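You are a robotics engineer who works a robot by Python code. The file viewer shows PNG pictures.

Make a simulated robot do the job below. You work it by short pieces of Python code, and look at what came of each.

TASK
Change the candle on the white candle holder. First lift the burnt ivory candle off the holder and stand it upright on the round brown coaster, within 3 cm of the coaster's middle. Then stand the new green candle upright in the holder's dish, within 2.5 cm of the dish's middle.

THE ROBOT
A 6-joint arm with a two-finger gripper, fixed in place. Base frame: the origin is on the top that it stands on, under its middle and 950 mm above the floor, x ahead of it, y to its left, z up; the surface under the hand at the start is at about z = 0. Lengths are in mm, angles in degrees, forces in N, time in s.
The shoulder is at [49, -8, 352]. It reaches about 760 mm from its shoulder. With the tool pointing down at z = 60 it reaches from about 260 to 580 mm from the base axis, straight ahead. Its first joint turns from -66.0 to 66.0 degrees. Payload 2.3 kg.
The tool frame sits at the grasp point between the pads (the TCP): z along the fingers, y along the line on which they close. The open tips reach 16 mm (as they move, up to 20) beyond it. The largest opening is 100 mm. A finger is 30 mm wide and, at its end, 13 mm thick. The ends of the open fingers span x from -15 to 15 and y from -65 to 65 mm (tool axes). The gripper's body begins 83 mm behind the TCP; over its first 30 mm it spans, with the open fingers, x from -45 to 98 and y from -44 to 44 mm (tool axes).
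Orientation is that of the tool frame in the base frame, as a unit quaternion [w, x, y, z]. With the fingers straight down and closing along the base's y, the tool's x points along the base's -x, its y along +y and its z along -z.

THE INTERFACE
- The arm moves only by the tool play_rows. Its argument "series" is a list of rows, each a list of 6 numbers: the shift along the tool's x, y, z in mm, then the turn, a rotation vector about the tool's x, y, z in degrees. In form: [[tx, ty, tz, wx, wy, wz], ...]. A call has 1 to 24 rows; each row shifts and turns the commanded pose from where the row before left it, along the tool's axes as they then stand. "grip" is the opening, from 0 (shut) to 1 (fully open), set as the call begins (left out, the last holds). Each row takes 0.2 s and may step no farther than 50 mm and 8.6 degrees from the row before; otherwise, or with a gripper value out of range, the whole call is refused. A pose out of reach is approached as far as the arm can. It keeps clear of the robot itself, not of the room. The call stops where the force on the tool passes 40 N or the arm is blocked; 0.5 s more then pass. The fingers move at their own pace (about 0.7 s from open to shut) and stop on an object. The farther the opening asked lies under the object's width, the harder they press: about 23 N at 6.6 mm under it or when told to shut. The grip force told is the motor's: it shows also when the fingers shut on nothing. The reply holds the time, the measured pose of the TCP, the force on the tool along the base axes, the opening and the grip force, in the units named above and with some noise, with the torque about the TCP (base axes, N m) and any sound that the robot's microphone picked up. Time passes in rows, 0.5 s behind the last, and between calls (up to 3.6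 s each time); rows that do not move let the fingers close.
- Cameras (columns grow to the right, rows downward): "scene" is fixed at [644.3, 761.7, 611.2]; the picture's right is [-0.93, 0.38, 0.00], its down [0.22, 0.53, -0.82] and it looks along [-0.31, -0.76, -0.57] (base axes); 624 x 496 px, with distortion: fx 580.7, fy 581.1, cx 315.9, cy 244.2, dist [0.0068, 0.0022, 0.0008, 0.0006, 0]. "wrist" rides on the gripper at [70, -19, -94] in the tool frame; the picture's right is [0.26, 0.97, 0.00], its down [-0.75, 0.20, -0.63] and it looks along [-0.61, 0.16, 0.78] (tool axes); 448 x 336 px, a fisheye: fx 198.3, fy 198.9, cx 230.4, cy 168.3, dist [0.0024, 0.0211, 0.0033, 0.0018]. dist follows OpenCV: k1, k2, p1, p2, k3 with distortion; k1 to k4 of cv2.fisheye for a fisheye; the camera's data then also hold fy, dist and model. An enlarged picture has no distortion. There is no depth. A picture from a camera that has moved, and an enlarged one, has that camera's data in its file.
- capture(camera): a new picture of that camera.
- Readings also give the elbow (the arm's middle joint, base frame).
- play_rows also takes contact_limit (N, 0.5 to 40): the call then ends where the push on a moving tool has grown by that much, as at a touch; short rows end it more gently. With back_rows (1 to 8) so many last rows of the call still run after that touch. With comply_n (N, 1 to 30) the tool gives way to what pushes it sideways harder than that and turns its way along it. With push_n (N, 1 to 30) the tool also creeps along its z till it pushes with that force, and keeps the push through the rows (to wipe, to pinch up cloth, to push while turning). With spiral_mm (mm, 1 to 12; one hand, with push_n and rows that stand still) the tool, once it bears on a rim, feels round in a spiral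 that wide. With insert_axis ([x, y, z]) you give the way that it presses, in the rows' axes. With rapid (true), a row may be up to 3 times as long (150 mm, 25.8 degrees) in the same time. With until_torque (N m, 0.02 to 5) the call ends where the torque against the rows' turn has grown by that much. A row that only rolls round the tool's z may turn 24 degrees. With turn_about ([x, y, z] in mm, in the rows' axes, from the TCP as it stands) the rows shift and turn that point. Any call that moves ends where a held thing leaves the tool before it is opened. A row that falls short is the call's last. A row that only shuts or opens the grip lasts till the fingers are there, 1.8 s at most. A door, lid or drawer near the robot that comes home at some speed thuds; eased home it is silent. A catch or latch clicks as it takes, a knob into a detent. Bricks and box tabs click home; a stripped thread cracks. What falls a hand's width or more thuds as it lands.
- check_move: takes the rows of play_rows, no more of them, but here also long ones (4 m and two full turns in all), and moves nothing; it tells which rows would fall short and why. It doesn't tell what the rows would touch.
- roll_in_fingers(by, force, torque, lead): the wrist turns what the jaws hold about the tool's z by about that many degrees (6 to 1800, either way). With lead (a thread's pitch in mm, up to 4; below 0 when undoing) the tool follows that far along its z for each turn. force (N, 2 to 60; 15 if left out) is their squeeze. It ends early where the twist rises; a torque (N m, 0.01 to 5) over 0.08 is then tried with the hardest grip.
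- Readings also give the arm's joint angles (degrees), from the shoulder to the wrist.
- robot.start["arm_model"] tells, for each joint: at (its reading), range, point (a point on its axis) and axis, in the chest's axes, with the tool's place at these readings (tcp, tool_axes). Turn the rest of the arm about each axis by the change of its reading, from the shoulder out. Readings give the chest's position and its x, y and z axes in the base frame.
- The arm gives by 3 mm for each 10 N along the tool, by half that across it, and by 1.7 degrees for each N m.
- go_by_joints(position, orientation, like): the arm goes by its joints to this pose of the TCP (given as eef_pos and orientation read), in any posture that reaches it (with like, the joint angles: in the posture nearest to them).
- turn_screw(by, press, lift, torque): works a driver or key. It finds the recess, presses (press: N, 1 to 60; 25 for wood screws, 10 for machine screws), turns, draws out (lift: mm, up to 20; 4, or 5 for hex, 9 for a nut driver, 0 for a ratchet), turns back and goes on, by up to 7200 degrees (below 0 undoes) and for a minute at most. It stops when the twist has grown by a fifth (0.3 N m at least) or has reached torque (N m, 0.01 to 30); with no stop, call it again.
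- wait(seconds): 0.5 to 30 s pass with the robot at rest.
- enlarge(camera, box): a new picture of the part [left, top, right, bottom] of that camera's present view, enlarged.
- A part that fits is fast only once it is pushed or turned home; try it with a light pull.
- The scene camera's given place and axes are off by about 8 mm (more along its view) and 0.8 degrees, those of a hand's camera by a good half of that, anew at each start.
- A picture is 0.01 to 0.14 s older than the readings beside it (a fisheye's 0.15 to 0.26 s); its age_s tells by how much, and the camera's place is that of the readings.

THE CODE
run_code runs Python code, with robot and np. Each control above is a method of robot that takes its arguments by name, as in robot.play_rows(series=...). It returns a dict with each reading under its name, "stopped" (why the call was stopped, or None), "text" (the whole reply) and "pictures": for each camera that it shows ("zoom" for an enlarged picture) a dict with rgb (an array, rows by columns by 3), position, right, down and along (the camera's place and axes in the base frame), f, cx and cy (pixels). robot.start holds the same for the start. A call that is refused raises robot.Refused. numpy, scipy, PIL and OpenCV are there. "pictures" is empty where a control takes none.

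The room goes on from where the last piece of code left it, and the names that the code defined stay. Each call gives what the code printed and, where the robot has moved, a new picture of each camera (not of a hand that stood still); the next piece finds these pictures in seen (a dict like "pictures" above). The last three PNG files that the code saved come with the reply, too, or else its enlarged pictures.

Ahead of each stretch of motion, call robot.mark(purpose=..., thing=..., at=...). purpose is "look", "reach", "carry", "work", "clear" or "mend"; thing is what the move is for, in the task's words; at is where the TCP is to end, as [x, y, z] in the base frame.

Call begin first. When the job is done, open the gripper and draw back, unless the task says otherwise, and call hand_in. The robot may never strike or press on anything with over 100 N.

Request:
begin()

```text
The code runs in /workdir/runs/start0.
t: 0.0
eef_pos: [413.3, -70.9, 302.5]
orientation: [0.0, 0.0, 1.0, 0.0]
ft_force: [1.5, -0.3, -0.5]
moment: [0.0, 0.0, 0.04]
opening: 100.0
grasp_force: 0.1
joint angles: [9.8, 24.1, 0.0, 95.4, 0.0, 60.5, -9.7]
elbow: [190.4, -36.4, 611.4]
chest position: [-1.2, -0.3, 352.2]
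chest axes: [[1.0, 0.0, 0.0], [0.0, 1.0, 0.0], [0.0, 0.0, 1.0]]
at 0 s; pictures: scene, wrist
```

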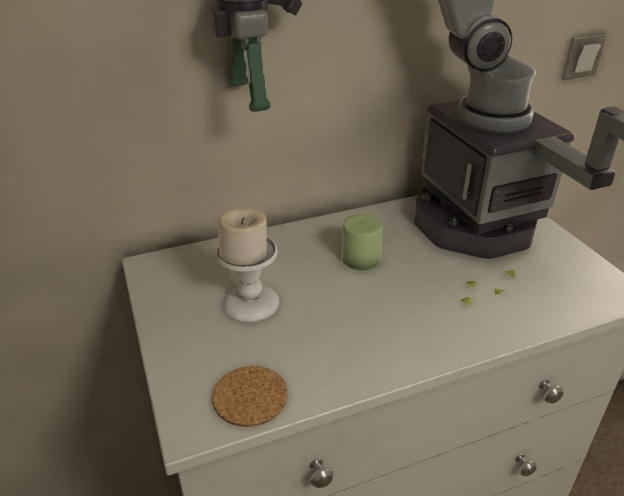

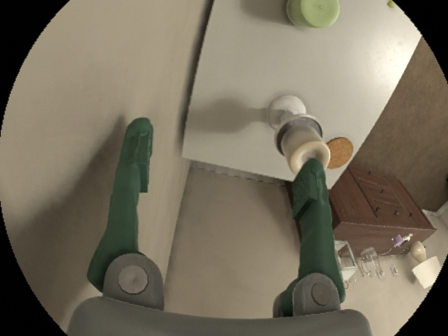

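```python
import json
print(robot.start.keys())
for k,v in robot.start.items():
    if k!='pictures': print(k,v)
for c,p in robot.start['pictures'].items():
    print(c,{k:v for k,v in p.items() if k!='rgb'})
z1=robot.enlarge(camera='scene',box=[180,195,320,335])
z2=robot.enlarge(camera='scene',box=[320,195,410,285])
z3=robot.enlarge(camera='scene',box=[195,345,305,445])
for z in (z1,z2,z3):
    p=z['pictures']['zoom'];print(p['rgb'].shape,{k:v for k,v in p.items() if k!='rgb'})
```

```text
dict_keys(['stopped', 'text', 't', 'eef_pos', 'orientation', 'ft_force', 'moment', 'opening', 'grasp_force', 'joint angles', 'elbow', 'chest position', 'chest axes', 'pictures', 'arm_model'])
stopped None
text t: 0.0
eef_pos: [413.3, -70.9, 302.5]
orientation: [0.0, 0.0, 1.0, 0.0]
ft_force: [1.5, -0.3, -0.5]
moment: [0.0, 0.0, 0.04]
opening: 100.0
grasp_force: 0.1
joint angles: [9.8, 24.1, 0.0, 95.4, 0.0, 60.5, -9.7]
elbow: [190.4, -36.4, 611.4]
chest position: [-1.2, -0.3, 352.2]
chest axes: [[1.0, 0.0, 0.0], [0.0, 1.0, 0.0], [0.0, 0.0, 1.0]]
t 0.0
eef_pos [413.3, -70.9, 302.5]
orientation [0.0, 0.0, 1.0, 0.0]
ft_force [1.5, -0.3, -0.5]
moment [0.0, 0.0, 0.04]
opening 100.0
grasp_force 0.1
joint angles [9.8, 24.1, 0.0, 95.4, 0.0, 60.5, -9.7]
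elbow [190.4, -36.4, 611.4]
chest position [-1.2, -0.3, 352.2]
chest axes [[1.0, 0.0, 0.0], [0.0, 1.0, 0.0], [0.0, 0.0, 1.0]]
arm_model {'at': [9.77, 24.06, 0.0, 95.45, -0.01, 60.46, -9.73], 'range': [[-64.0, 64.0], [-84.0, 118.0], [0.0, 0.0], [2.0, 147.0], [-164.0, 164.0], [-115.0, 115.0], [-172.0, 172.0]], 'point': [[0.0, 0.0, -112.0], [49.3, -8.5, 0.0], [85.1, -14.6, 81.4], [192.0, -33.1, 260.6], [271.4, -46.7, 245.0], [413.1, -71.1, 163.6], [413.1, -71.2, 100.6]], 'axis': [[0.0, 0.0, -1.0], [0.1697, 0.9855, 0.0], [0.0, 0.0, 0.0], [0.1697, 0.9855, 0.0], [0.8577, -0.1477, -0.4925], [0.1696, 0.9855, -0.0002], [0.0006, -0.0003, -1.0]], 'slides': [False, False, False, False, False, False, False], 'tcp': [413.2, -71.2, -49.4], 'tool_axes': [[-1.0, 0.0006, -0.0006], [0.0006, 1.0, -0.0003], [0.0006, -0.0003, -1.0]]}
scene {'position': array([644.3, 761.7, 611.2]), 'right': array([-0.9261,  0.3773,  0.    ]), 'down': array([ 0.2155,  0.5291, -0.8207]), 'along': array([-0.3097, -0.7601, -0.5713]), 'f': 580.7, 'cx': 315.9, 'cy': 244.2, 'fy': 581.1, 'dist': array([0.0068, 0.0022, 0.0008, 0.0006, 0.    ]), 'model': 'radial', 'age_s': 0.027}
wrist {'position': array([342.4, -90.4, 396.9]), 'right': array([-2.579e-01,  9.661e-01,  3.000e-04]), 'down': array([0.7495, 0.1999, 0.6311]), 'along': array([ 0.6097,  0.163 , -0.7757]), 'f': 198.3, 'cx': 230.4, 'cy': 168.3, 'fy': 198.9, 'dist': array([0.0024, 0.0211, 0.0033, 0.0018]), 'model': 'fisheye', 'age_s': 0.158}
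(497, 624, 3) {'position': array([644.3, 761.7, 611.2]), 'right': array([-0.9261,  0.3773,  0.    ]), 'down': array([ 0.2155,  0.5291, -0.8207]), 'along': array([-0.3097, -0.7601, -0.5713]), 'f': 2062.1, 'cx': 545.9, 'cy': 174.6, 'age_s': 0.027}
(497, 624, 3) {'position': array([644.3, 761.7, 611.2]), 'right': array([-0.9261,  0.3773,  0.    ]), 'down': array([ 0.2155,  0.5291, -0.8207]), 'along': array([-0.3097, -0.7601, -0.5713]), 'f': 3206.8, 'cx': 40.9, 'cy': 271.5, 'age_s': 0.027}
(497, 624, 3) {'position': array([644.3, 761.7, 611.2]), 'right': array([-0.9261,  0.3773,  0.    ]), 'down': array([ 0.2155,  0.5291, -0.8207]), 'along': array([-0.3097, -0.7601, -0.5713]), 'f': 2892.9, 'cx': 640.1, 'cy': -501.6, 'age_s': 0.027}
at 0 s; pictures: 002_zoom.png, 003_zoom.png, 004_zoom.png
```

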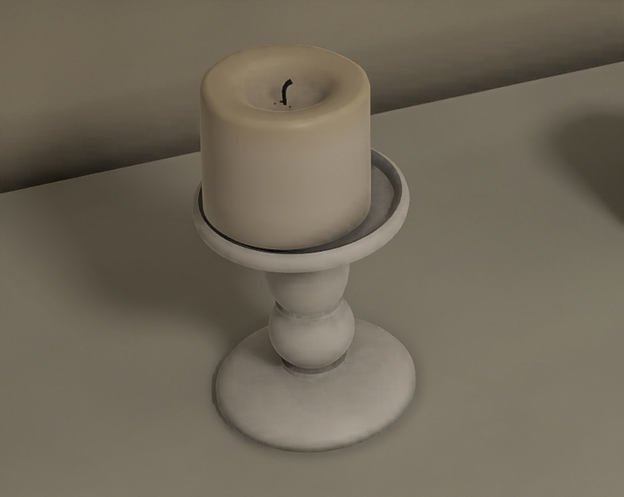

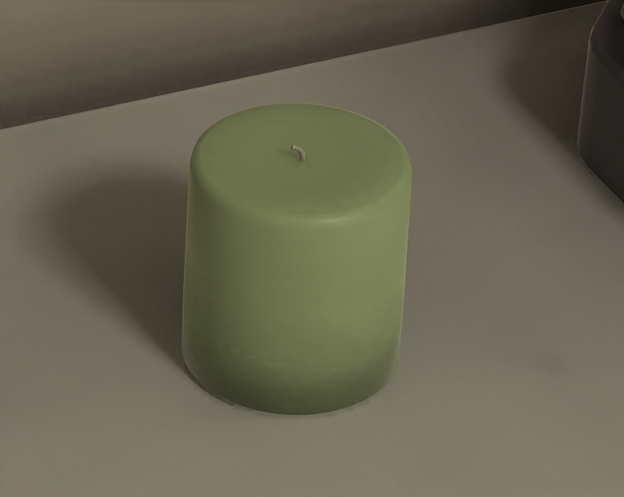

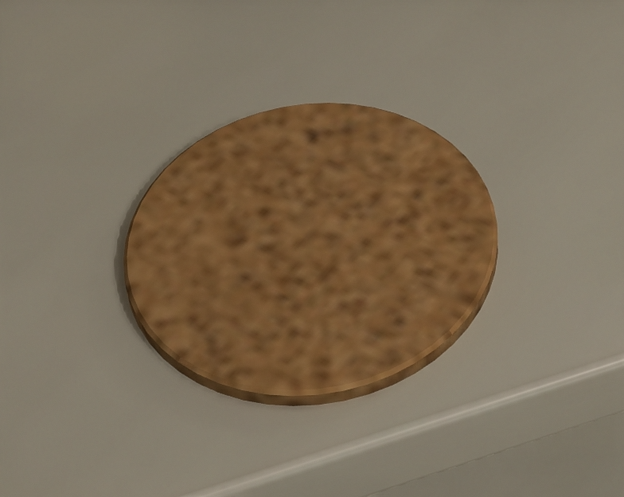

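```python
Z1,Z2,Z3=[z['pictures']['zoom'] for z in (z1,z2,z3)]
w1=robot.enlarge(camera='wrist',box=[250,85,370,185])['pictures']['zoom']
w2=robot.enlarge(camera='wrist',box=[270,0,360,60])['pictures']['zoom']
Z4=robot.enlarge(camera='scene',box=[190,0,320,125])['pictures']['zoom']
for p in (w1,w2,Z4):
    print(p['rgb'].shape,{k:v for k,v in p.items() if k!='rgb'})
```

```text
(448, 448, 3) {'position': array([342.4, -90.4, 396.9]), 'right': array([-2.579e-01,  9.661e-01,  3.000e-04]), 'down': array([0.7495, 0.1999, 0.6311]), 'along': array([ 0.6097,  0.163 , -0.7757]), 'f': 558.4, 'cx': -55.8, 'cy': 345.5, 'age_s': 0.158}
(448, 448, 3) {'position': array([342.4, -90.4, 396.9]), 'right': array([-2.579e-01,  9.661e-01,  3.000e-04]), 'down': array([0.7495, 0.1999, 0.6311]), 'along': array([ 0.6097,  0.163 , -0.7757]), 'f': 557.1, 'cx': -125.3, 'cy': 765.4, 'age_s': 0.158}
(497, 624, 3) {'position': array([644.3, 761.7, 611.2]), 'right': array([-0.9261,  0.3773,  0.    ]), 'down': array([ 0.2155,  0.5291, -0.8207]), 'along': array([-0.3097, -0.7601, -0.5713]), 'f': 2310.6, 'cx': 554.4, 'cy': 970.5, 'age_s': 0.027}
at 0 s; pictures: 005_zoom.png, 006_zoom.png, 007_zoom.png
```

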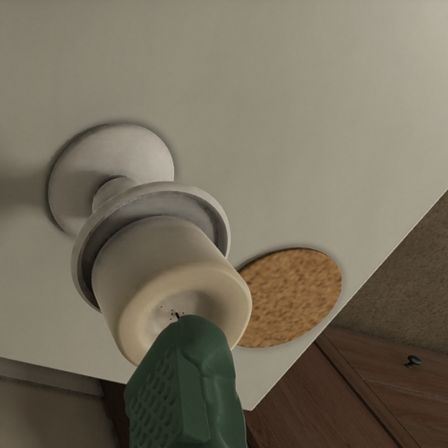

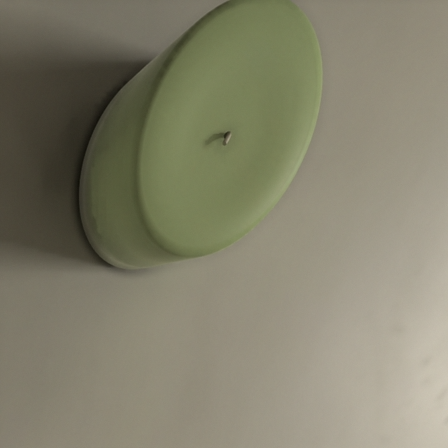

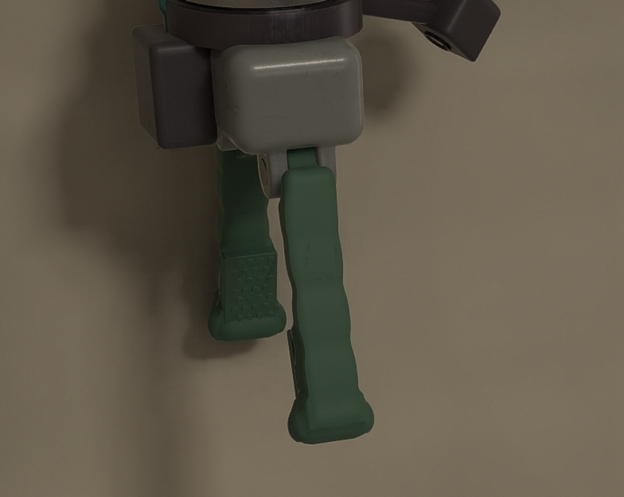

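```python
import cv2
from scipy.optimize import least_squares
from scipy.spatial.transform import Rotation as Rot
from PIL import Image
def ray(p,u,v):
    if p.get('model')=='fisheye':
        K=np.array([[p['f'],0,p['cx']],[0,p['fy'],p['cy']],[0,0,1]])
        x,y=cv2.fisheye.undistortPoints(np.array([[[u,v]]],float),K,np.array(p['dist'],float))[0,0]
    elif p.get('model')=='radial':
        K=np.array([[p['f'],0,p['cx']],[0,p['fy'],p['cy']],[0,0,1]])
        x,y=cv2.undistortPoints(np.array([[[u,v]]],float),K,np.array(p['dist'],float))[0,0]
    else:
        x,y=(u-p['cx'])/p['f'],(v-p['cy'])/p['f']
    d=x*np.array(p['right'])+y*np.array(p['down'])+np.array(p['along'])
    return np.array(p['position'],float),d/np.linalg.norm(d)
def onz(p,u,v,z):
    o,d=ray(p,u,v);return o+d*(z-o[2])/d[2]
def proj(p,P):
    P=np.atleast_2d(P)-np.array(p['position'])
    c=np.stack([P@p['right'],P@p['down'],P@p['along']],1)
    if p.get('model')=='fisheye':
        r=np.hypot(c[:,0],c[:,1]);th=np.arctan2(r,c[:,2]);k=p['dist']
        td=th*(1+k[0]*th**2+k[1]*th**4+k[2]*th**6+k[3]*th**8)
        return np.stack([p['cx']+p['f']*td*c[:,0]/r,p['cy']+p['fy']*td*c[:,1]/r],1)
    if p.get('model')=='radial':
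        K=np.array([[p['f'],0,p['cx']],[0,p['fy'],p['cy']],[0,0,1]])
        return cv2.projectPoints(c,np.zeros(3),np.zeros(3),K,np.array(p['dist'],float))[0][:,0]
    return np.stack([p['cx']+p['f']*c[:,0]/c[:,2],p['cy']+p['f']*c[:,1]/c[:,2]],1)
def tri(obs):
    A=np.zeros((3,3));b=np.zeros(3);rs=[ray(*o) for o in obs]
    for o,d in rs:
        M=np.eye(3)-np.outer(d,d);A+=M;b+=M@o
    P=np.linalg.solve(A,b)
    return P.round(1),[round(float(np.linalg.norm(np.cross(P-o,d))),1) for o,d in rs]
def circ(p,pts,z):
    Q=np.array([onz(p,u,v,z) for u,v in pts])[:,:2]
    r=least_squares(lambda c:np.linalg.norm(Q-c[:2],axis=1)-c[2],[*Q.mean(0),40])
    return r.x.round(1),np.abs(r.fun).max().round(1)
print('green wick base',tri([(Z2,302,160),(w2,224,136)]))
print('ivory wick base',tri([(Z1,284,104),(w1,175,314)]))
co=[(127,260),(325,103),(497,235),(290,396),(180,153),(440,135),(440,345),(170,358)]
for z in (0,5): print('coaster',z,circ(Z3,co,z),circ(w1,[(300,248),(342,285),(310,328),(255,348),(255,261),(331,260)],z))
hb=[(216,390),(310,450),(415,380),(250,437),(385,425),(250,335),(385,330)]
for z in (0,3,6): print('holder base',z,circ(Z1,hb,z),circ(w1,[(48,195),(120,124),(174,172),(70,148),(158,136),(60,228)],z))
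rim=[(193,205),(409,195),(300,258),(240,247),(370,238),(390,160)]
for z in (95,100,105,110,115,120): print('rim',z,circ(Z1,rim,z),circ(w1,[(72,265),(165,185),(230,240),(100,213),(210,201),(85,299)],z))
print('fingers',proj(Z4,[[413.3,-70.9+57,286.5],[413.3,-70.9-57,286.5]]))
```

```text
green wick base (array([257.4,  26. ,  77.3]), [0.6, 0.6])
ivory wick base (array([478. ,  72. , 157.8]), [0.2, 0.2])
coaster 0 (array([527.8, 240.5,  50.3]), np.float64(1.0)) (array([533.6, 256.1,  51.4]), np.float64(1.0))
coaster 5 (array([528.7, 244.8,  49.9]), np.float64(1.0)) (array([531.2, 251.7,  50.8]), np.float64(1.0))
holder base 0 (array([471.4,  60. ,  45.8]), np.float64(1.0)) (array([476.4,  73.8,  46.3]), np.float64(0.6))
holder base 3 (array([472.2,  63.5,  45.6]), np.float64(1.0)) (array([475.4,  72.5,  46. ]), np.float64(0.6))
holder base 6 (array([473.1,  66.9,  45.4]), np.float64(1.0)) (array([474.4,  71.3,  45.6]), np.float64(0.6))
rim 95 (array([467.8,  48.2,  45.7]), np.float64(1.3)) (array([479.7,  77.6,  46.9]), np.float64(1.0))
rim 100 (array([469.5,  55.2,  45.2]), np.float64(1.3)) (array([477.4,  74.8,  46.1]), np.float64(1.0))
rim 105 (array([471.2,  62.1,  44.8]), np.float64(1.3)) (array([475.2,  72. ,  45.3]), np.float64(1.0))
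rim 110 (array([472.9,  69. ,  44.3]), np.float64(1.3)) (array([472.9,  69.3,  44.5]), np.float64(1.0))
rim 115 (array([474.6,  75.9,  43.9]), np.float64(1.3)) (array([470.6,  66.5,  43.8]), np.float64(0.9))
rim 120 (array([476.3,  82.8,  43.4]), np.float64(1.3)) (array([468.3,  63.7,  43. ]), np.float64(0.9))
fingers [[339.5871539  441.90916207]
 [253.03781984 341.64816301]]
at 0 s; pictures: none, as the robot has not moved
```

```python
def ring(c,r,n=90):
    a=np.linspace(0,2*np.pi,n);return np.stack([c[0]+r*np.cos(a),c[1]+r*np.sin(a),np.full(n,float(c[2]))],1)
def overlay(p,rings,name,s=2):
    im=cv2.resize(np.ascontiguousarray(p['rgb']),None,fx=s,fy=s,interpolation=cv2.INTER_CUBIC)
    cols=[(255,0,0),(0,255,255),(0,0,255),(255,255,0),(255,0,255),(0,255,0)]
    for i,(c,r) in enumerate(rings):
        for u,v in proj(p,ring(c,r)):
            cv2.circle(im,(int((u+.5)*s),int((v+.5)*s)),1,cols[i%6],-1)
    Image.fromarray(im).save(name)
R=[((479.5,72,163),34),((479.5,72,103),34),((473,69.3,110),44.4)]
overlay(Z1,R,'a.png');overlay(w1,R,'b.png');overlay(Z2,[((257.4,26,75),34),((257.4,26,3),34)],'c.png')
```

```text
at 0 s; pictures: a.png, b.png, c.png
```

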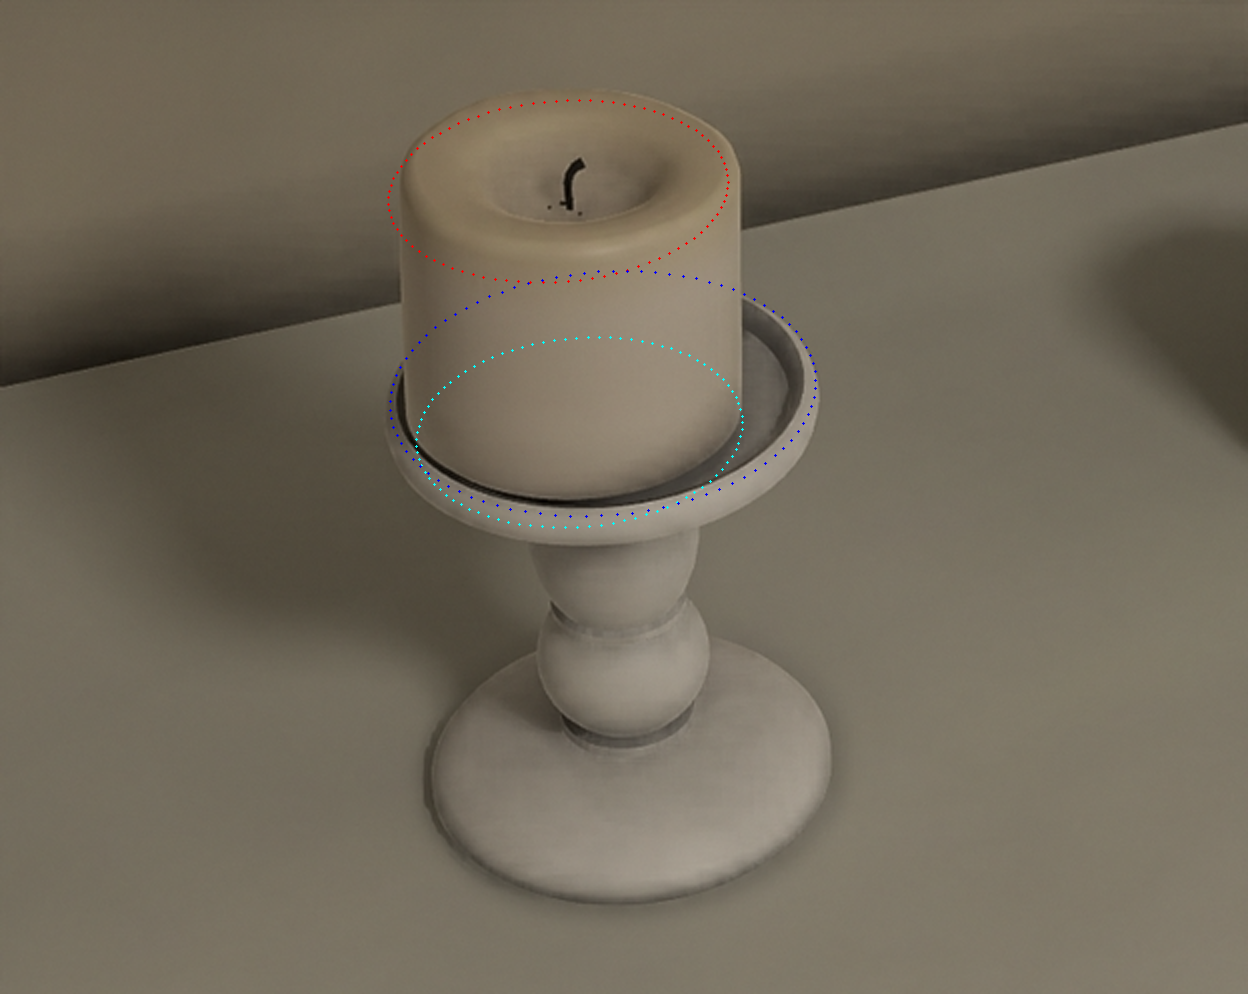

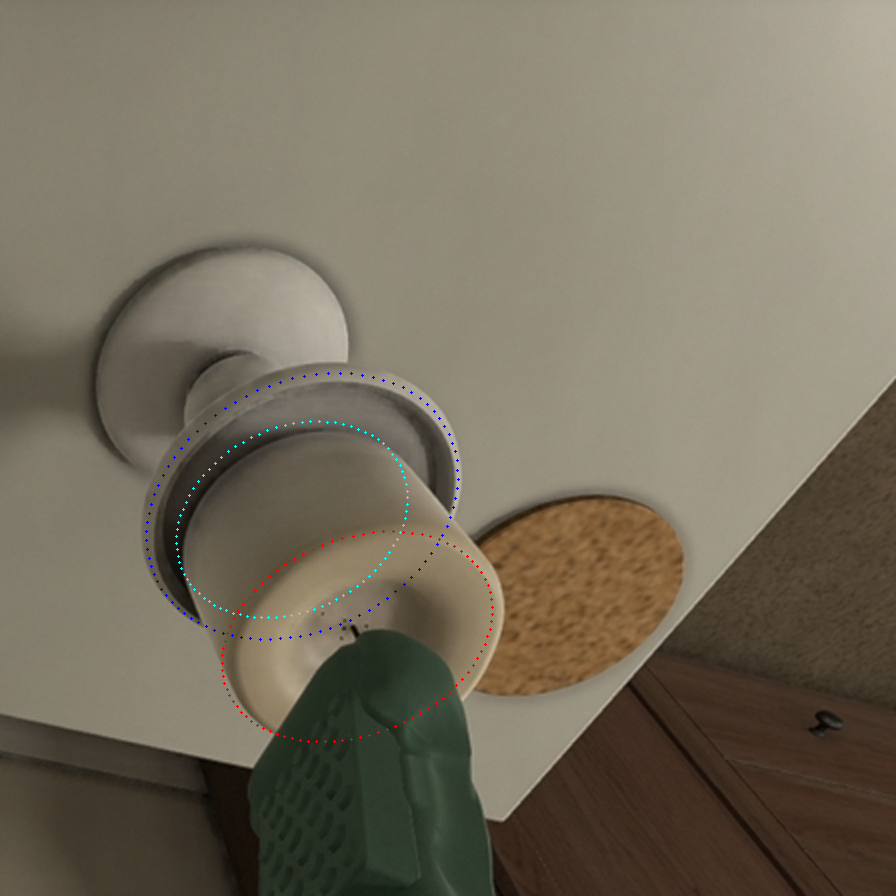

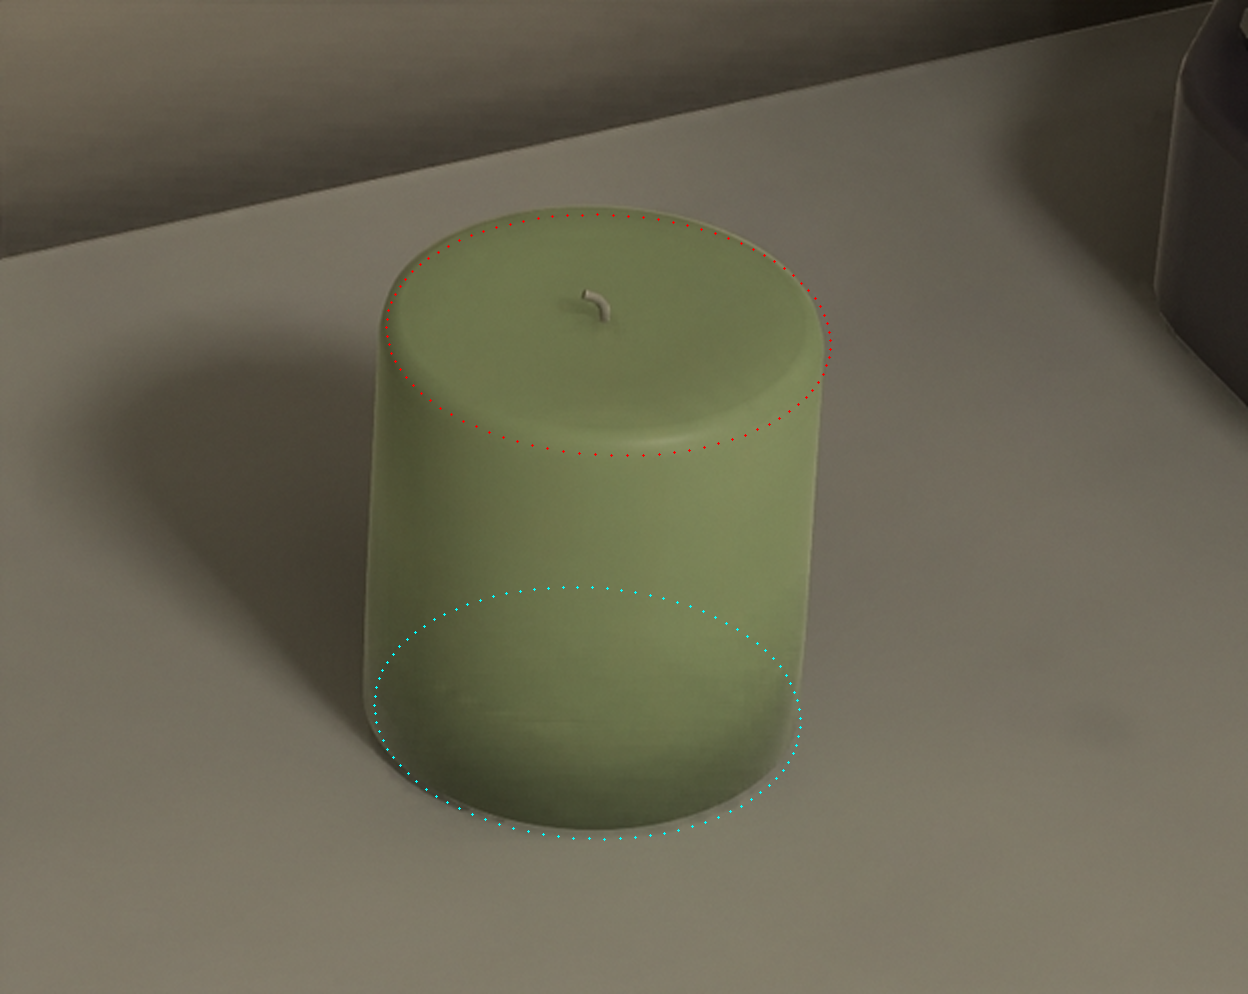

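```python
R0=Rot.from_quat([0,1,0,0])
def ori(yaw=0,lean=0):
    # lean>0: fingers point outward (toward +x after yaw)
    return Rot.from_euler('z',yaw,degrees=True)*Rot.from_euler('y',-lean,degrees=True)*R0
def pose(r):
    q=r['orientation'];return np.array(r['eef_pos'],float),Rot.from_quat([q[1],q[2],q[3],q[0]])
def torows(p,R,poses):
    rows=[]
    for P,Q in poses:
        P=np.array(P,float)
        rows.append([float(x) for x in np.r_[R.inv().apply(P-p),(R.inv()*Q).as_rotvec(degrees=True)]]);p,R=P,Q
    return rows
cur=pose(robot.start)
print(ori(0,15).apply([0,0,1]))
for name,ps in {
 'coaster0':[((479,72,145),ori(8,0)),((530,249,150),ori(25,0)),((530,249,42),ori(25,0))],
 'coaster10':[((479,72,145),ori(8,10)),((479,72,200),ori(8,10)),((530,249,150),ori(25,10)),((530,249,38),ori(25,10))],
 'green0':[((300,60,180),ori(6,0)),((257,26,130),ori(6,0)),((257,26,50),ori(6,0)),((257,26,180),ori(6,0))],
 'green-8':[((300,60,180),ori(6,-8)),((257,26,130),ori(6,-8)),((257,26,50),ori(6,-8)),((257,26,180),ori(6,-8)),((473,69,200),ori(8,-8)),((473,69,150),ori(8,-8))],
 }.items():
    print(name,robot.check_move(series=torows(*cur,ps))['text'])
Z5=robot.enlarge(camera='scene',box=[205,200,295,280])['pictures']['zoom']
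w3=robot.enlarge(camera='wrist',box=[268,105,338,175])['pictures']['zoom']
Z6=robot.enlarge(camera='scene',box=[330,0,624,280])['pictures']['zoom']
```

```text
[ 0.25881905  0.         -0.96592583]
coaster0 every row is in reach
coaster10 every row is in reach
green0 would fall short: row 4 (row 4: joint 3 at its end (1 is at the shoulder); short by 54.0 mm and 0.0 degrees; another posture of the arm reaches the last pose)
green-8 every row is in reach
at 0 s; pictures: scene, wrist, 012_zoom.png, 013_zoom.png, 014_zoom.png
```

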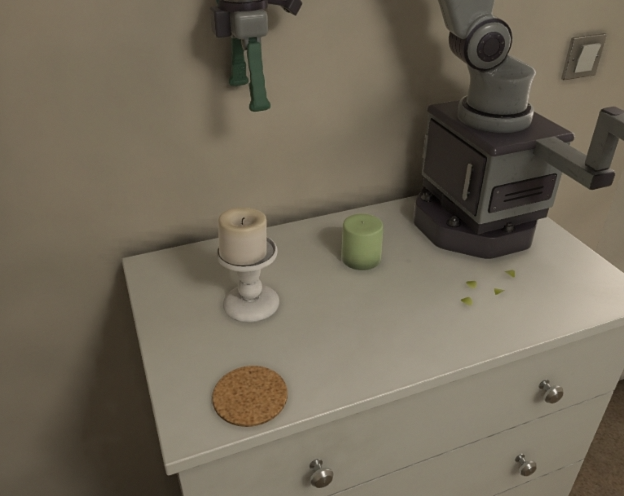

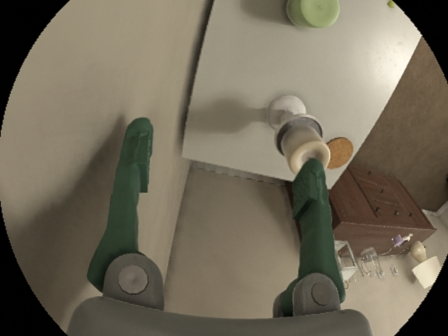

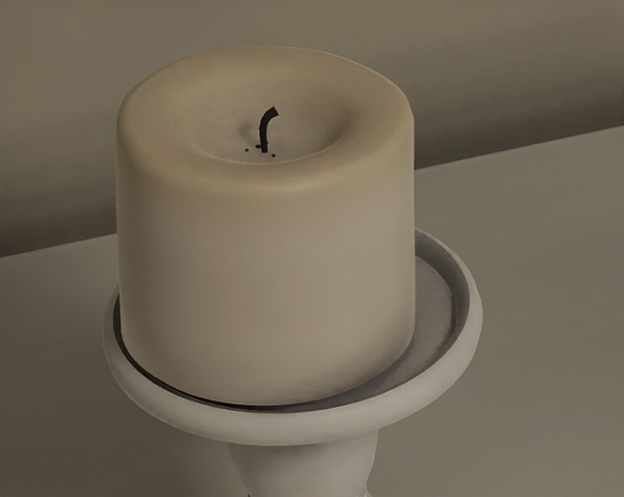

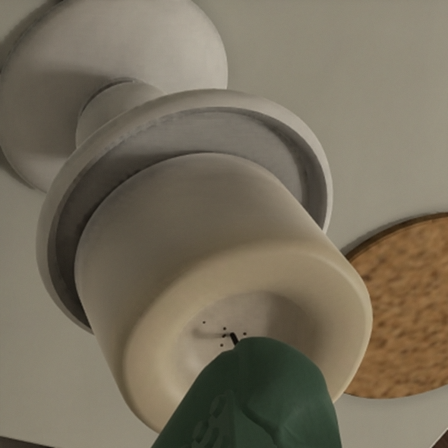

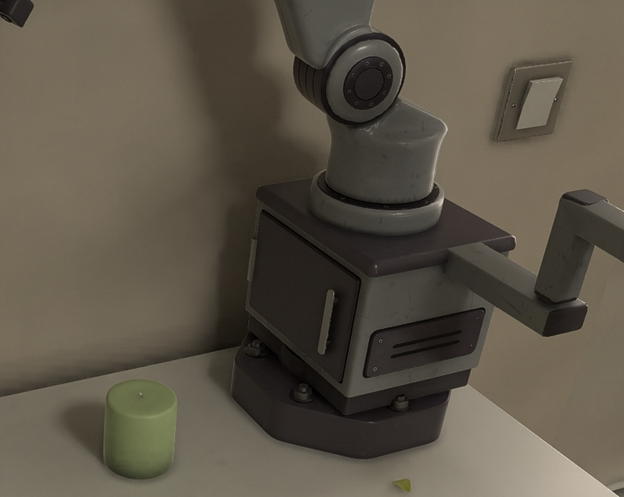

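```python
def fitcyl(obs,c0,zc,fix=False):
    rs=[ray(*o) for o in obs]
    def f(x):
        a=np.array([x[3],x[4],1.]) if not fix else np.array([0,0,1.]);c=np.array([x[0],x[1],zc]);out=[]
        for o,d in rs:
            n=np.cross(a,d);n/=np.linalg.norm(n);out.append(abs((c-o)@n)-x[2])
        return out
    r=least_squares(f,[*c0,34,0,0]);return r.x[:3].round(1),np.degrees(r.x[3:]).round(1),np.round(r.fun,1)
print(fitcyl([(Z5,116,135),(Z5,121,325),(Z5,414,120),(Z5,414.5,310),(w3,78,292),(w3,119,400),(w3,281,180),(w3,355,268)],(479,72),140))
print(fitcyl([(Z2,189,180),(Z2,182,340),(Z2,411,180),(Z2,401,345),(w2,122,87),(w2,175,41),(w2,135,268),(w2,190,258)],(257,26),50))
print(fitcyl([(Z2,189,180),(Z2,182,340),(Z2,411,180),(Z2,401,345),(w2,122,87),(w2,175,41),(w2,135,268),(w2,190,258)],(257,26),50,True))
S=robot.start['pictures']['scene'];W=robot.start['pictures']['wrist']
print('dresser corners',onz(S,123,259,0),onz(S,166,464,0),tri([(S,166,464),(w1,250,410)]),tri([(S,123,259),(W,183,157)]))
print('pedestal',onz(Z6,372,272,230),onz(Z6,257,190,230),onz(Z6,275,440,0),onz(Z6,231,392,0))
```

```text
(array([478.1,  72.2,  34.6]), array([-4.4, -3.9]), array([-0.5,  0.2, -0.6, -0.3,  0.2, -0. ,  0.7,  0.1]))
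(array([257.8,  25. ,  34.3]), array([0.1, 0. ]), array([-0.1,  0.6, -0.3,  0.6,  0.1, -0.4, -0. , -0.4]))
(array([257.8,  25. ,  34.3]), array([0., 0.]), array([-0.1,  0.6, -0.3,  0.6,  0.1, -0.4, -0.1, -0.3]))
dresser corners [ 647.74276371 -138.37958795    0.        ] [651.49632963 305.44197052   0.        ] (array([651.8, 308.8,   4.8]), [0.4, 0.4]) (array([ 647.3, -131.4,    4.2]), [0.6, 0.6])
pedestal [106.23496715 135.64840867 230.        ] [100.20747617 -57.40693963 230.        ] [111.10548684  44.35162745   0.        ] [106.74565697 -52.75287608   0.        ]
at 0 s; pictures: none, as the robot has not moved
```

```python
from scipy.spatial.transform import Slerp
from scipy.special import comb
def bez(pts,n=400):
    pts=np.array(pts,float);k=len(pts)-1;t=np.linspace(0,1,n)[:,None]
    return sum(comb(k,i)*t**i*(1-t)**(k-i)*pts[i] for i in range(k+1))
def path(curve,Ra,Rb,n,rot=(0,1)):
    L=np.r_[0,np.cumsum(np.linalg.norm(np.diff(curve,axis=0),axis=1))];L/=L[-1]
    sl=Slerp([0,1],Rot.concatenate([Ra,Rb]));out=[]
    for t in np.arange(1,n+1)/n:
        s=(1-np.cos(np.pi*t))/2
        u=np.clip((s-rot[0])/(rot[1]-rot[0]),0,1)
        out.append((np.array([np.interp(s,L,curve[:,i]) for i in range(3)]),sl(u)))
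    return out
def show(r):
    print(r['text'])
def go(poses,**kw):
    global cur,last
    rows=torows(*cur,poses)
    c=robot.check_move(series=rows)['text']
    if 'every row' not in c: raise Exception(c)
    last=robot.play_rows(series=rows,**kw);show(last)
    cur=pose(last) if last['stopped'] else (np.array(poses[-1][0],float),poses[-1][1])
    return last
def tiltrot(ax,ay):
    a=np.array([np.tan(np.radians(ax)),np.tan(np.radians(ay)),1]);a/=np.linalg.norm(a)
    v=np.cross([0,0,1],a);return Rot.from_rotvec(v/np.linalg.norm(v)*np.arccos(a[2]))
Rg=tiltrot(-4.2,-3.4)*ori(22,8)
G=np.array([477.6,71.8,146.]);zg=Rg.apply([0,0,1]);print(zg)
pre=G-zg*68
robot.mark(purpose='reach',thing='burnt ivory candle',at=G.tolist())
go(path(bez([cur[0],pre-zg*55,pre]),cur[1],Rg,9))
Z7=robot.enlarge(camera='scene',box=[180,150,320,290])['pictures']['zoom']
w4=robot.enlarge(camera='wrist',box=[150,40,310,200])['pictures']['zoom']
```

```text
[ 0.20097892  0.11033618 -0.97336191]
t: 2.1
eef_pos: [464.7, 63.4, 212.3]
orientation: [0.108, -0.186, 0.976, 0.034]
ft_force: [-0.4, -0.5, -0.6]
moment: [0.01, -0.01, 0.02]
opening: 100.0
grasp_force: 0.0
joint angles: [-5.4, 34.7, 0.0, 102.7, 9.9, 31.0, -24.1]
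elbow: [241.5, 22.0, 581.3]
joints allow a turn about the tool's z of: [190.0, -140.0]
chest position: [-1.2, -0.3, 352.2]
chest axes: [[1.0, 0.0, 0.0], [0.0, 1.0, 0.0], [0.0, 0.0, 1.0]]
at 2 s; pictures: scene, wrist, 018_zoom.png, 019_zoom.png
```

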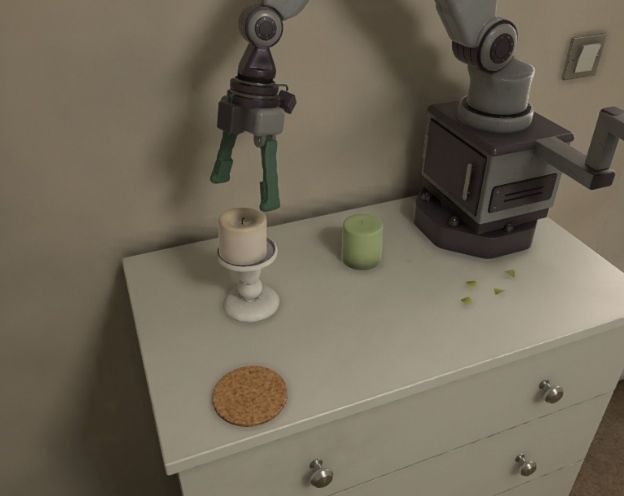

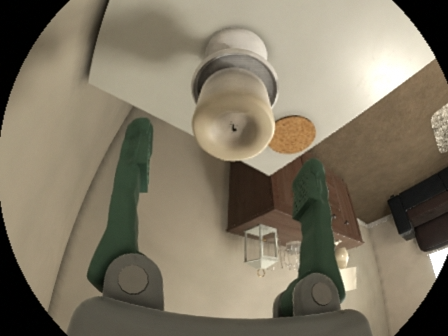

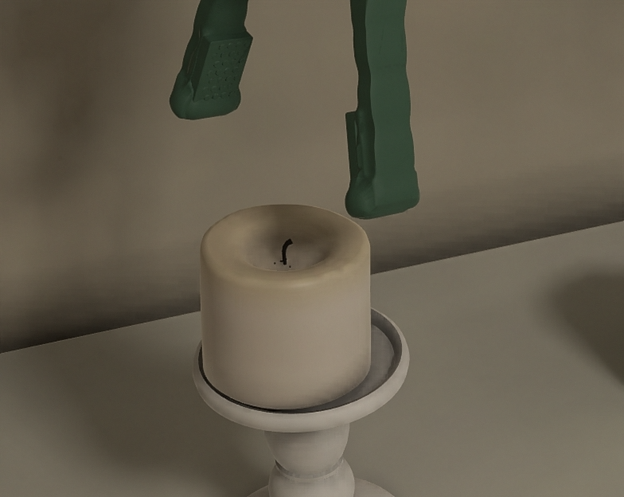

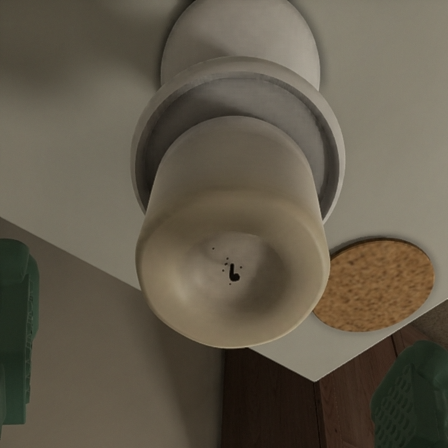

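```python
print(tri([(Z1,284,104),(w1,175,314),(w4,231,265)]), tri([(w1,175,314),(w4,231,265)]))
print(fitcyl([(Z5,116,135),(Z5,121,325),(Z5,414,120),(Z5,414.5,310),(w3,78,292),(w3,119,400),(w3,281,180),(w3,355,268),(w4,152,183),(w4,138,245),(w4,315,186),(w4,328,248)],(479,72),146))
for z in (106,110,114):print('rim',z,circ(w4,[(134,165),(238,62),(342,165),(165,92),(312,92),(327,222),(142,205)],z))
for z in (3,6,9):print('coaster',z,circ(w4,[(385,239),(436,275),(355,332),(410,312),(320,320),(335,255)],z))
W4=seen['wrist']
p,Rm=pose(last)
print('tips',proj(W4,[p+Rm.apply([0,s*57,16]) for s in (-1,1)]))
overlay(w4,[((476.4,70.8,164),34.3),((480.4,74.3,108),34.3),((473,69.3,110),44.4)],'a.png')
overlay(Z5,[((476.4,70.8,164),34.3),((480.4,74.3,108),34.3),((473,69.3,110),44.4)],'b.png')
```

```text
(array([477.5,  72.8, 157.7]), [0.6, 1.1, 1.6]) (array([484.2,  79.3, 146.5]), [0.5, 0.5])
(array([478.6,  74.7,  35. ]), array([-3.4, -1.7]), array([-1.3, -0.2, -0.9, -0.8,  0.7,  1.5, -0.1, -0.8,  0. , -0.9,  1.6,
        1.1]))
rim 106 (array([472.8,  73.5,  45.3]), np.float64(1.0))
rim 110 (array([470.9,  72.1,  44.3]), np.float64(1.0))
rim 114 (array([469.1,  70.7,  43.3]), np.float64(1.0))
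coaster 3 (array([530.6, 255.7,  51.2]), np.float64(2.2))
coaster 6 (array([529.1, 253.2,  50.7]), np.float64(2.2))
coaster 9 (array([527.6, 250.6,  50.1]), np.float64(2.1))
tips [[146.88846211 131.40969545]
 [302.24721429 165.55995966]]
at 2 s; pictures: a.png, b.png
```

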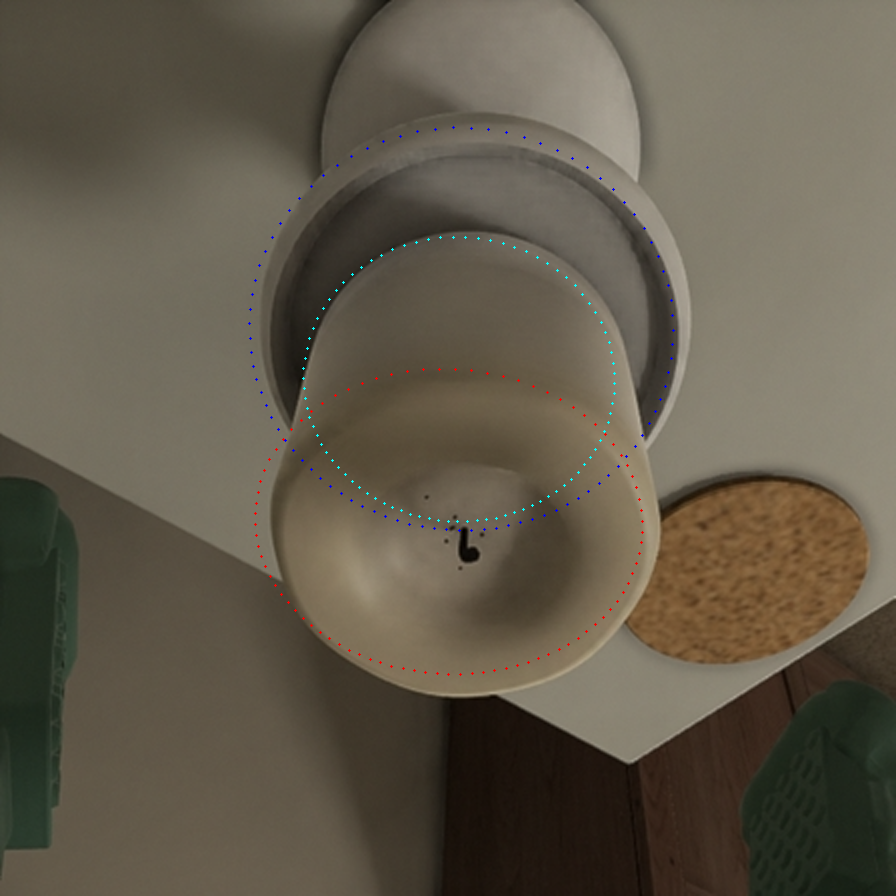

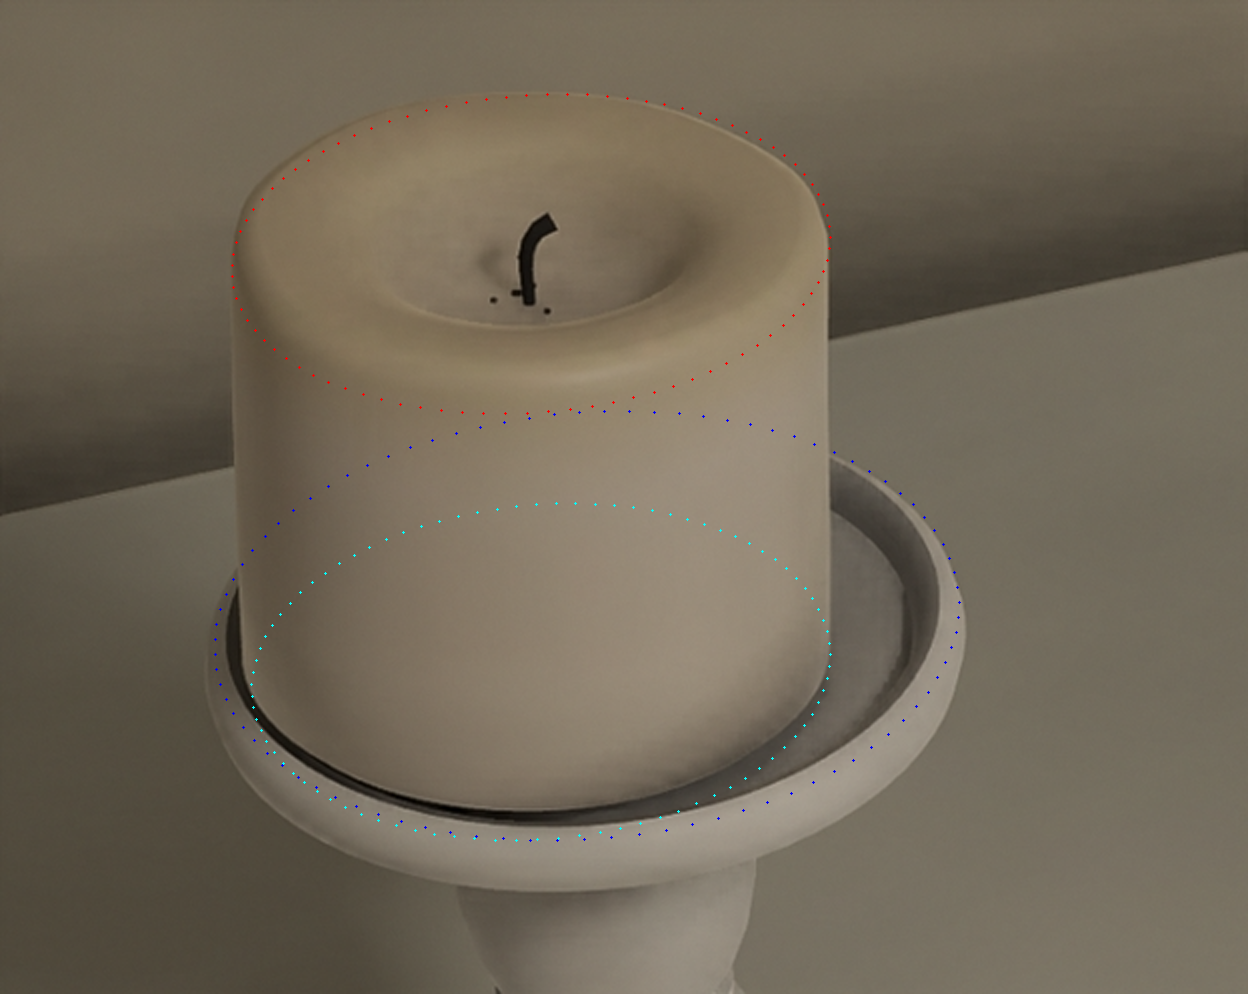

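```python
print(proj(Z7,[p+Rm.apply([0,s*57,16]) for s in (-1,1)]))
G=np.array([477.5,73.4,145.5])
robot.mark(purpose='reach',thing='burnt ivory candle',at=G.tolist())
r=go(path(bez([cur[0],G]),cur[1],Rg,6))
if not r['stopped'] and np.linalg.norm(r['ft_force'])<4:
    last=robot.play_rows(series=[[0]*6],grip=0.56);show(last)
Z8=robot.enlarge(camera='scene',box=[180,170,320,330])['pictures']['zoom']
```

```text
[[211.0397185  120.54646986]
 [388.78481122 218.28802754]]
t: 3.6
eef_pos: [477.3, 73.3, 145.3]
orientation: [0.109, -0.19, 0.975, 0.036]
ft_force: [-0.4, -0.2, 0.6]
moment: [-0.01, 0.0, 0.02]
opening: 100.0
grasp_force: 0.0
joint angles: [-6.5, 45.8, 0.0, 100.4, 13.3, 22.3, -27.4]
elbow: [279.9, 33.5, 539.9]
joints allow a turn about the tool's z of: [200.0, -140.0]
chest position: [-1.2, -0.3, 352.2]
chest axes: [[1.0, 0.0, 0.0], [0.0, 1.0, 0.0], [0.0, 0.0, 1.0]]
t: 4.4
eef_pos: [477.3, 73.4, 145.7]
orientation: [0.11, -0.19, 0.975, 0.035]
ft_force: [-0.9, -0.3, 0.5]
mean force: [-0.68, 0.36, 0.27]
moment: [-0.03, -0.05, 0.01]
opening: 72.5
grasp_force: 23.1
joint angles: [-6.5, 45.7, 0.0, 100.5, 13.3, 22.1, -27.4]
elbow: [279.9, 31.4, 540.1]
joints allow a turn about the tool's z of: [200.0, -140.0]
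chest position: [-1.2, -0.3, 352.2]
chest axes: [[1.0, 0.0, 0.0], [0.0, 1.0, 0.0], [0.0, 0.0, 1.0]]
at 4 s; pictures: scene, wrist, 024_zoom.png
```

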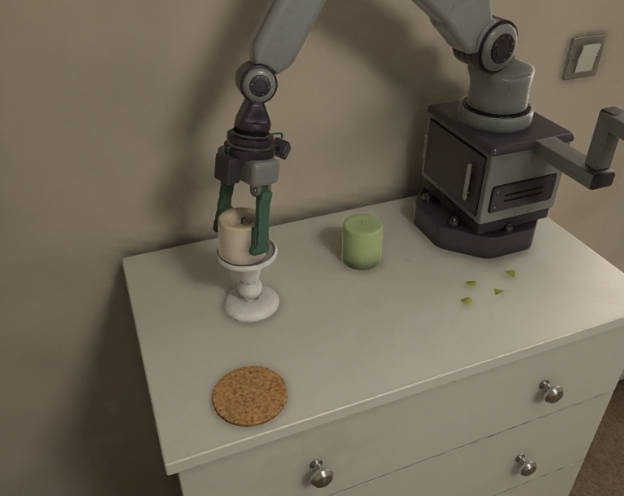

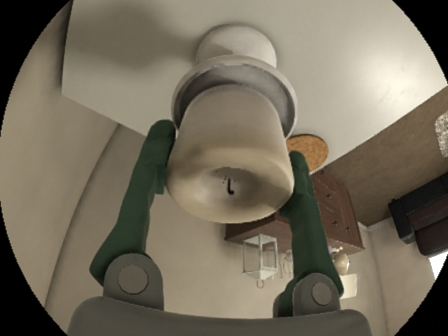

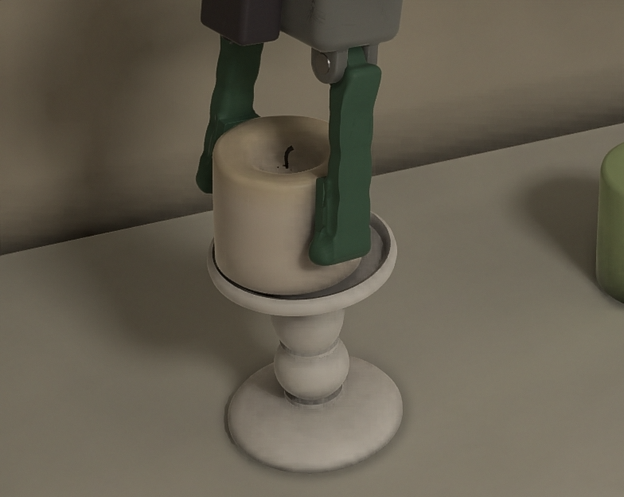

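```python
Wg=seen['wrist']
C=np.array([529.5,250.,0]);up=np.array([0,0,1.])
Rc=ori(25,8)
cv=bez([cur[0],cur[0]+70*up,cur[0]+80*up,C+210*up,C+150*up,C+62*up])
ps=path(cv,cur[1],Rc,16,rot=(0.08,0.7))
print(np.array([p for p,_ in ps]).round(0))
robot.mark(purpose='carry',thing='burnt ivory candle',at=[529.5,250,42])
r=go(ps)
Z9=robot.enlarge(camera='scene',box=[170,290,330,440])['pictures']['zoom']
w5=robot.enlarge(camera='wrist',box=[140,40,320,230])['pictures']['zoom']
Z10=robot.enlarge(camera='scene',box=[195,225,305,330])['pictures']['zoom']
```

```text
[[478.  73. 149.]
 [478.  73. 158.]
 [478.  75. 172.]
 [480.  81. 191.]
 [485. 100. 203.]
 [493. 126. 206.]
 [501. 155. 202.]
 [510. 183. 192.]
 [517. 209. 177.]
 [523. 229. 156.]
 [527. 242. 132.]
 [529. 248. 109.]
 [529. 250.  89.]
 [529. 250.  74.]
 [529. 250.  65.]
 [530. 250.  62.]]
t: 6.3
eef_pos: [504.9, 168.0, 195.9]
orientation: [0.084, -0.206, 0.975, 0.02]
ft_force: [-0.6, -0.2, 0.8]
moment: [-0.02, 0.0, -0.03]
opening: 55.4
grasp_force: 0.0
joint angles: [-17.9, 47.6, 0.0, 79.4, 2.0, 43.1, -7.4]
elbow: [270.3, 89.0, 529.8]
joints allow a turn about the tool's z of: [180.0, -160.0]
chest position: [-1.2, -0.3, 352.2]
chest axes: [[1.0, 0.0, 0.0], [0.0, 1.0, 0.0], [0.0, 0.0, 1.0]]
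stopped in row 8: the held thing left the tool; the commanded pose is now the measured one
at 6 s; pictures: scene, wrist, 028_zoom.png, 029_zoom.png, 030_zoom.png
```

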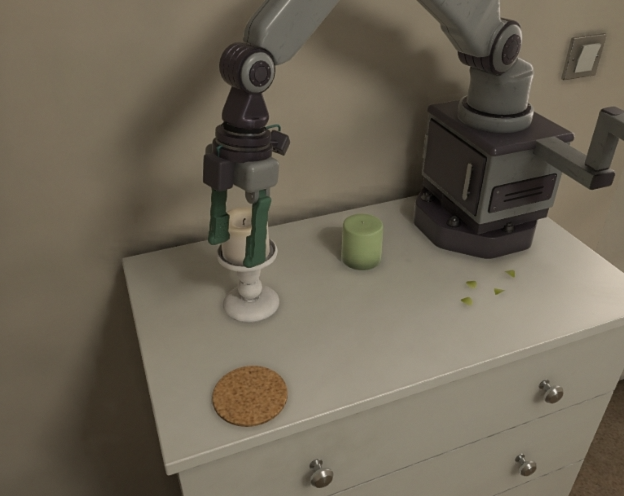

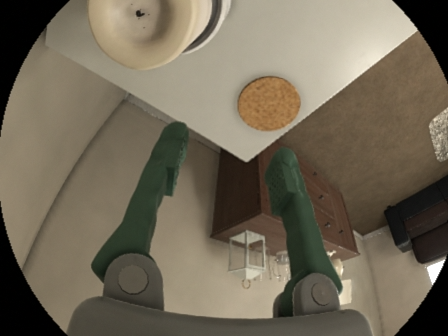

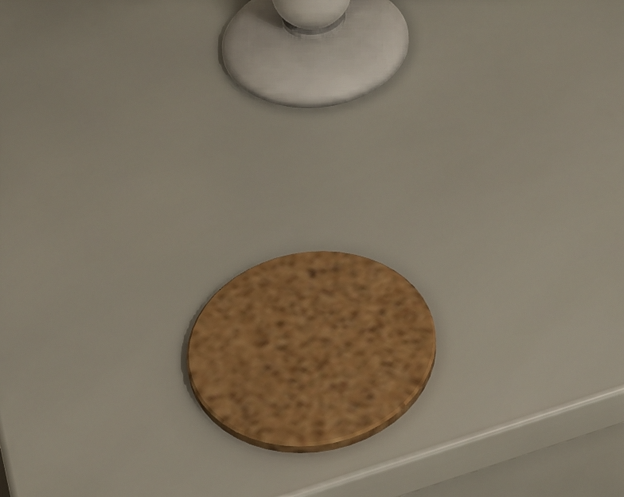

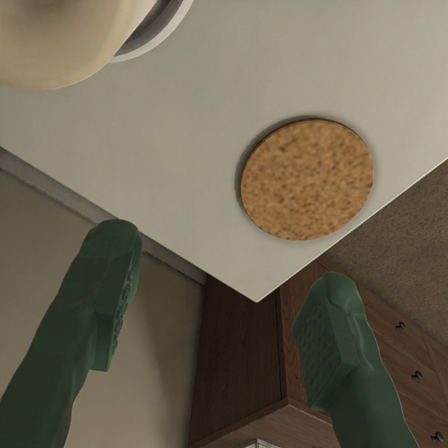

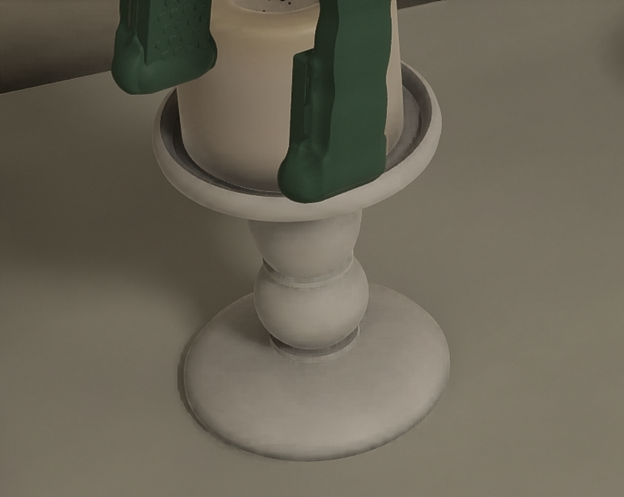

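```python
pn,Rn=pose(last)
Z11=robot.enlarge(camera='scene',box=[190,175,300,280])['pictures']['zoom']
w6=robot.enlarge(camera='wrist',box=[80,0,240,90])['pictures']['zoom']
def intool(pic,u,v,p,R,x):
    o,d=ray(pic,u,v);o=R.inv().apply(o-p);d=R.inv().apply(d);return (o+d*(x-o[0])/d[0]).round(1)
im=np.hstack([cv2.resize(np.ascontiguousarray(Z7['rgb'][0:250,150:440]),None,fx=2.4,fy=2.4,interpolation=cv2.INTER_CUBIC),cv2.resize(np.ascontiguousarray(Z8['rgb'][30:280,150:440]),None,fx=2.4,fy=2.4,interpolation=cv2.INTER_CUBIC)])
Image.fromarray(np.clip(im*1.7,0,255).astype(np.uint8)).save('a.png')
Image.fromarray(np.clip(cv2.resize(np.ascontiguousarray(Z11['rgb']),None,fx=2,fy=2,interpolation=cv2.INTER_CUBIC)*1.7,0,255).astype(np.uint8)).save('b.png')
Image.fromarray(cv2.resize(np.ascontiguousarray(w6['rgb']),None,fx=2,fy=2,interpolation=cv2.INTER_CUBIC)).save('c.png')
```

```text
at 6 s; pictures: a.png, b.png, c.png
```

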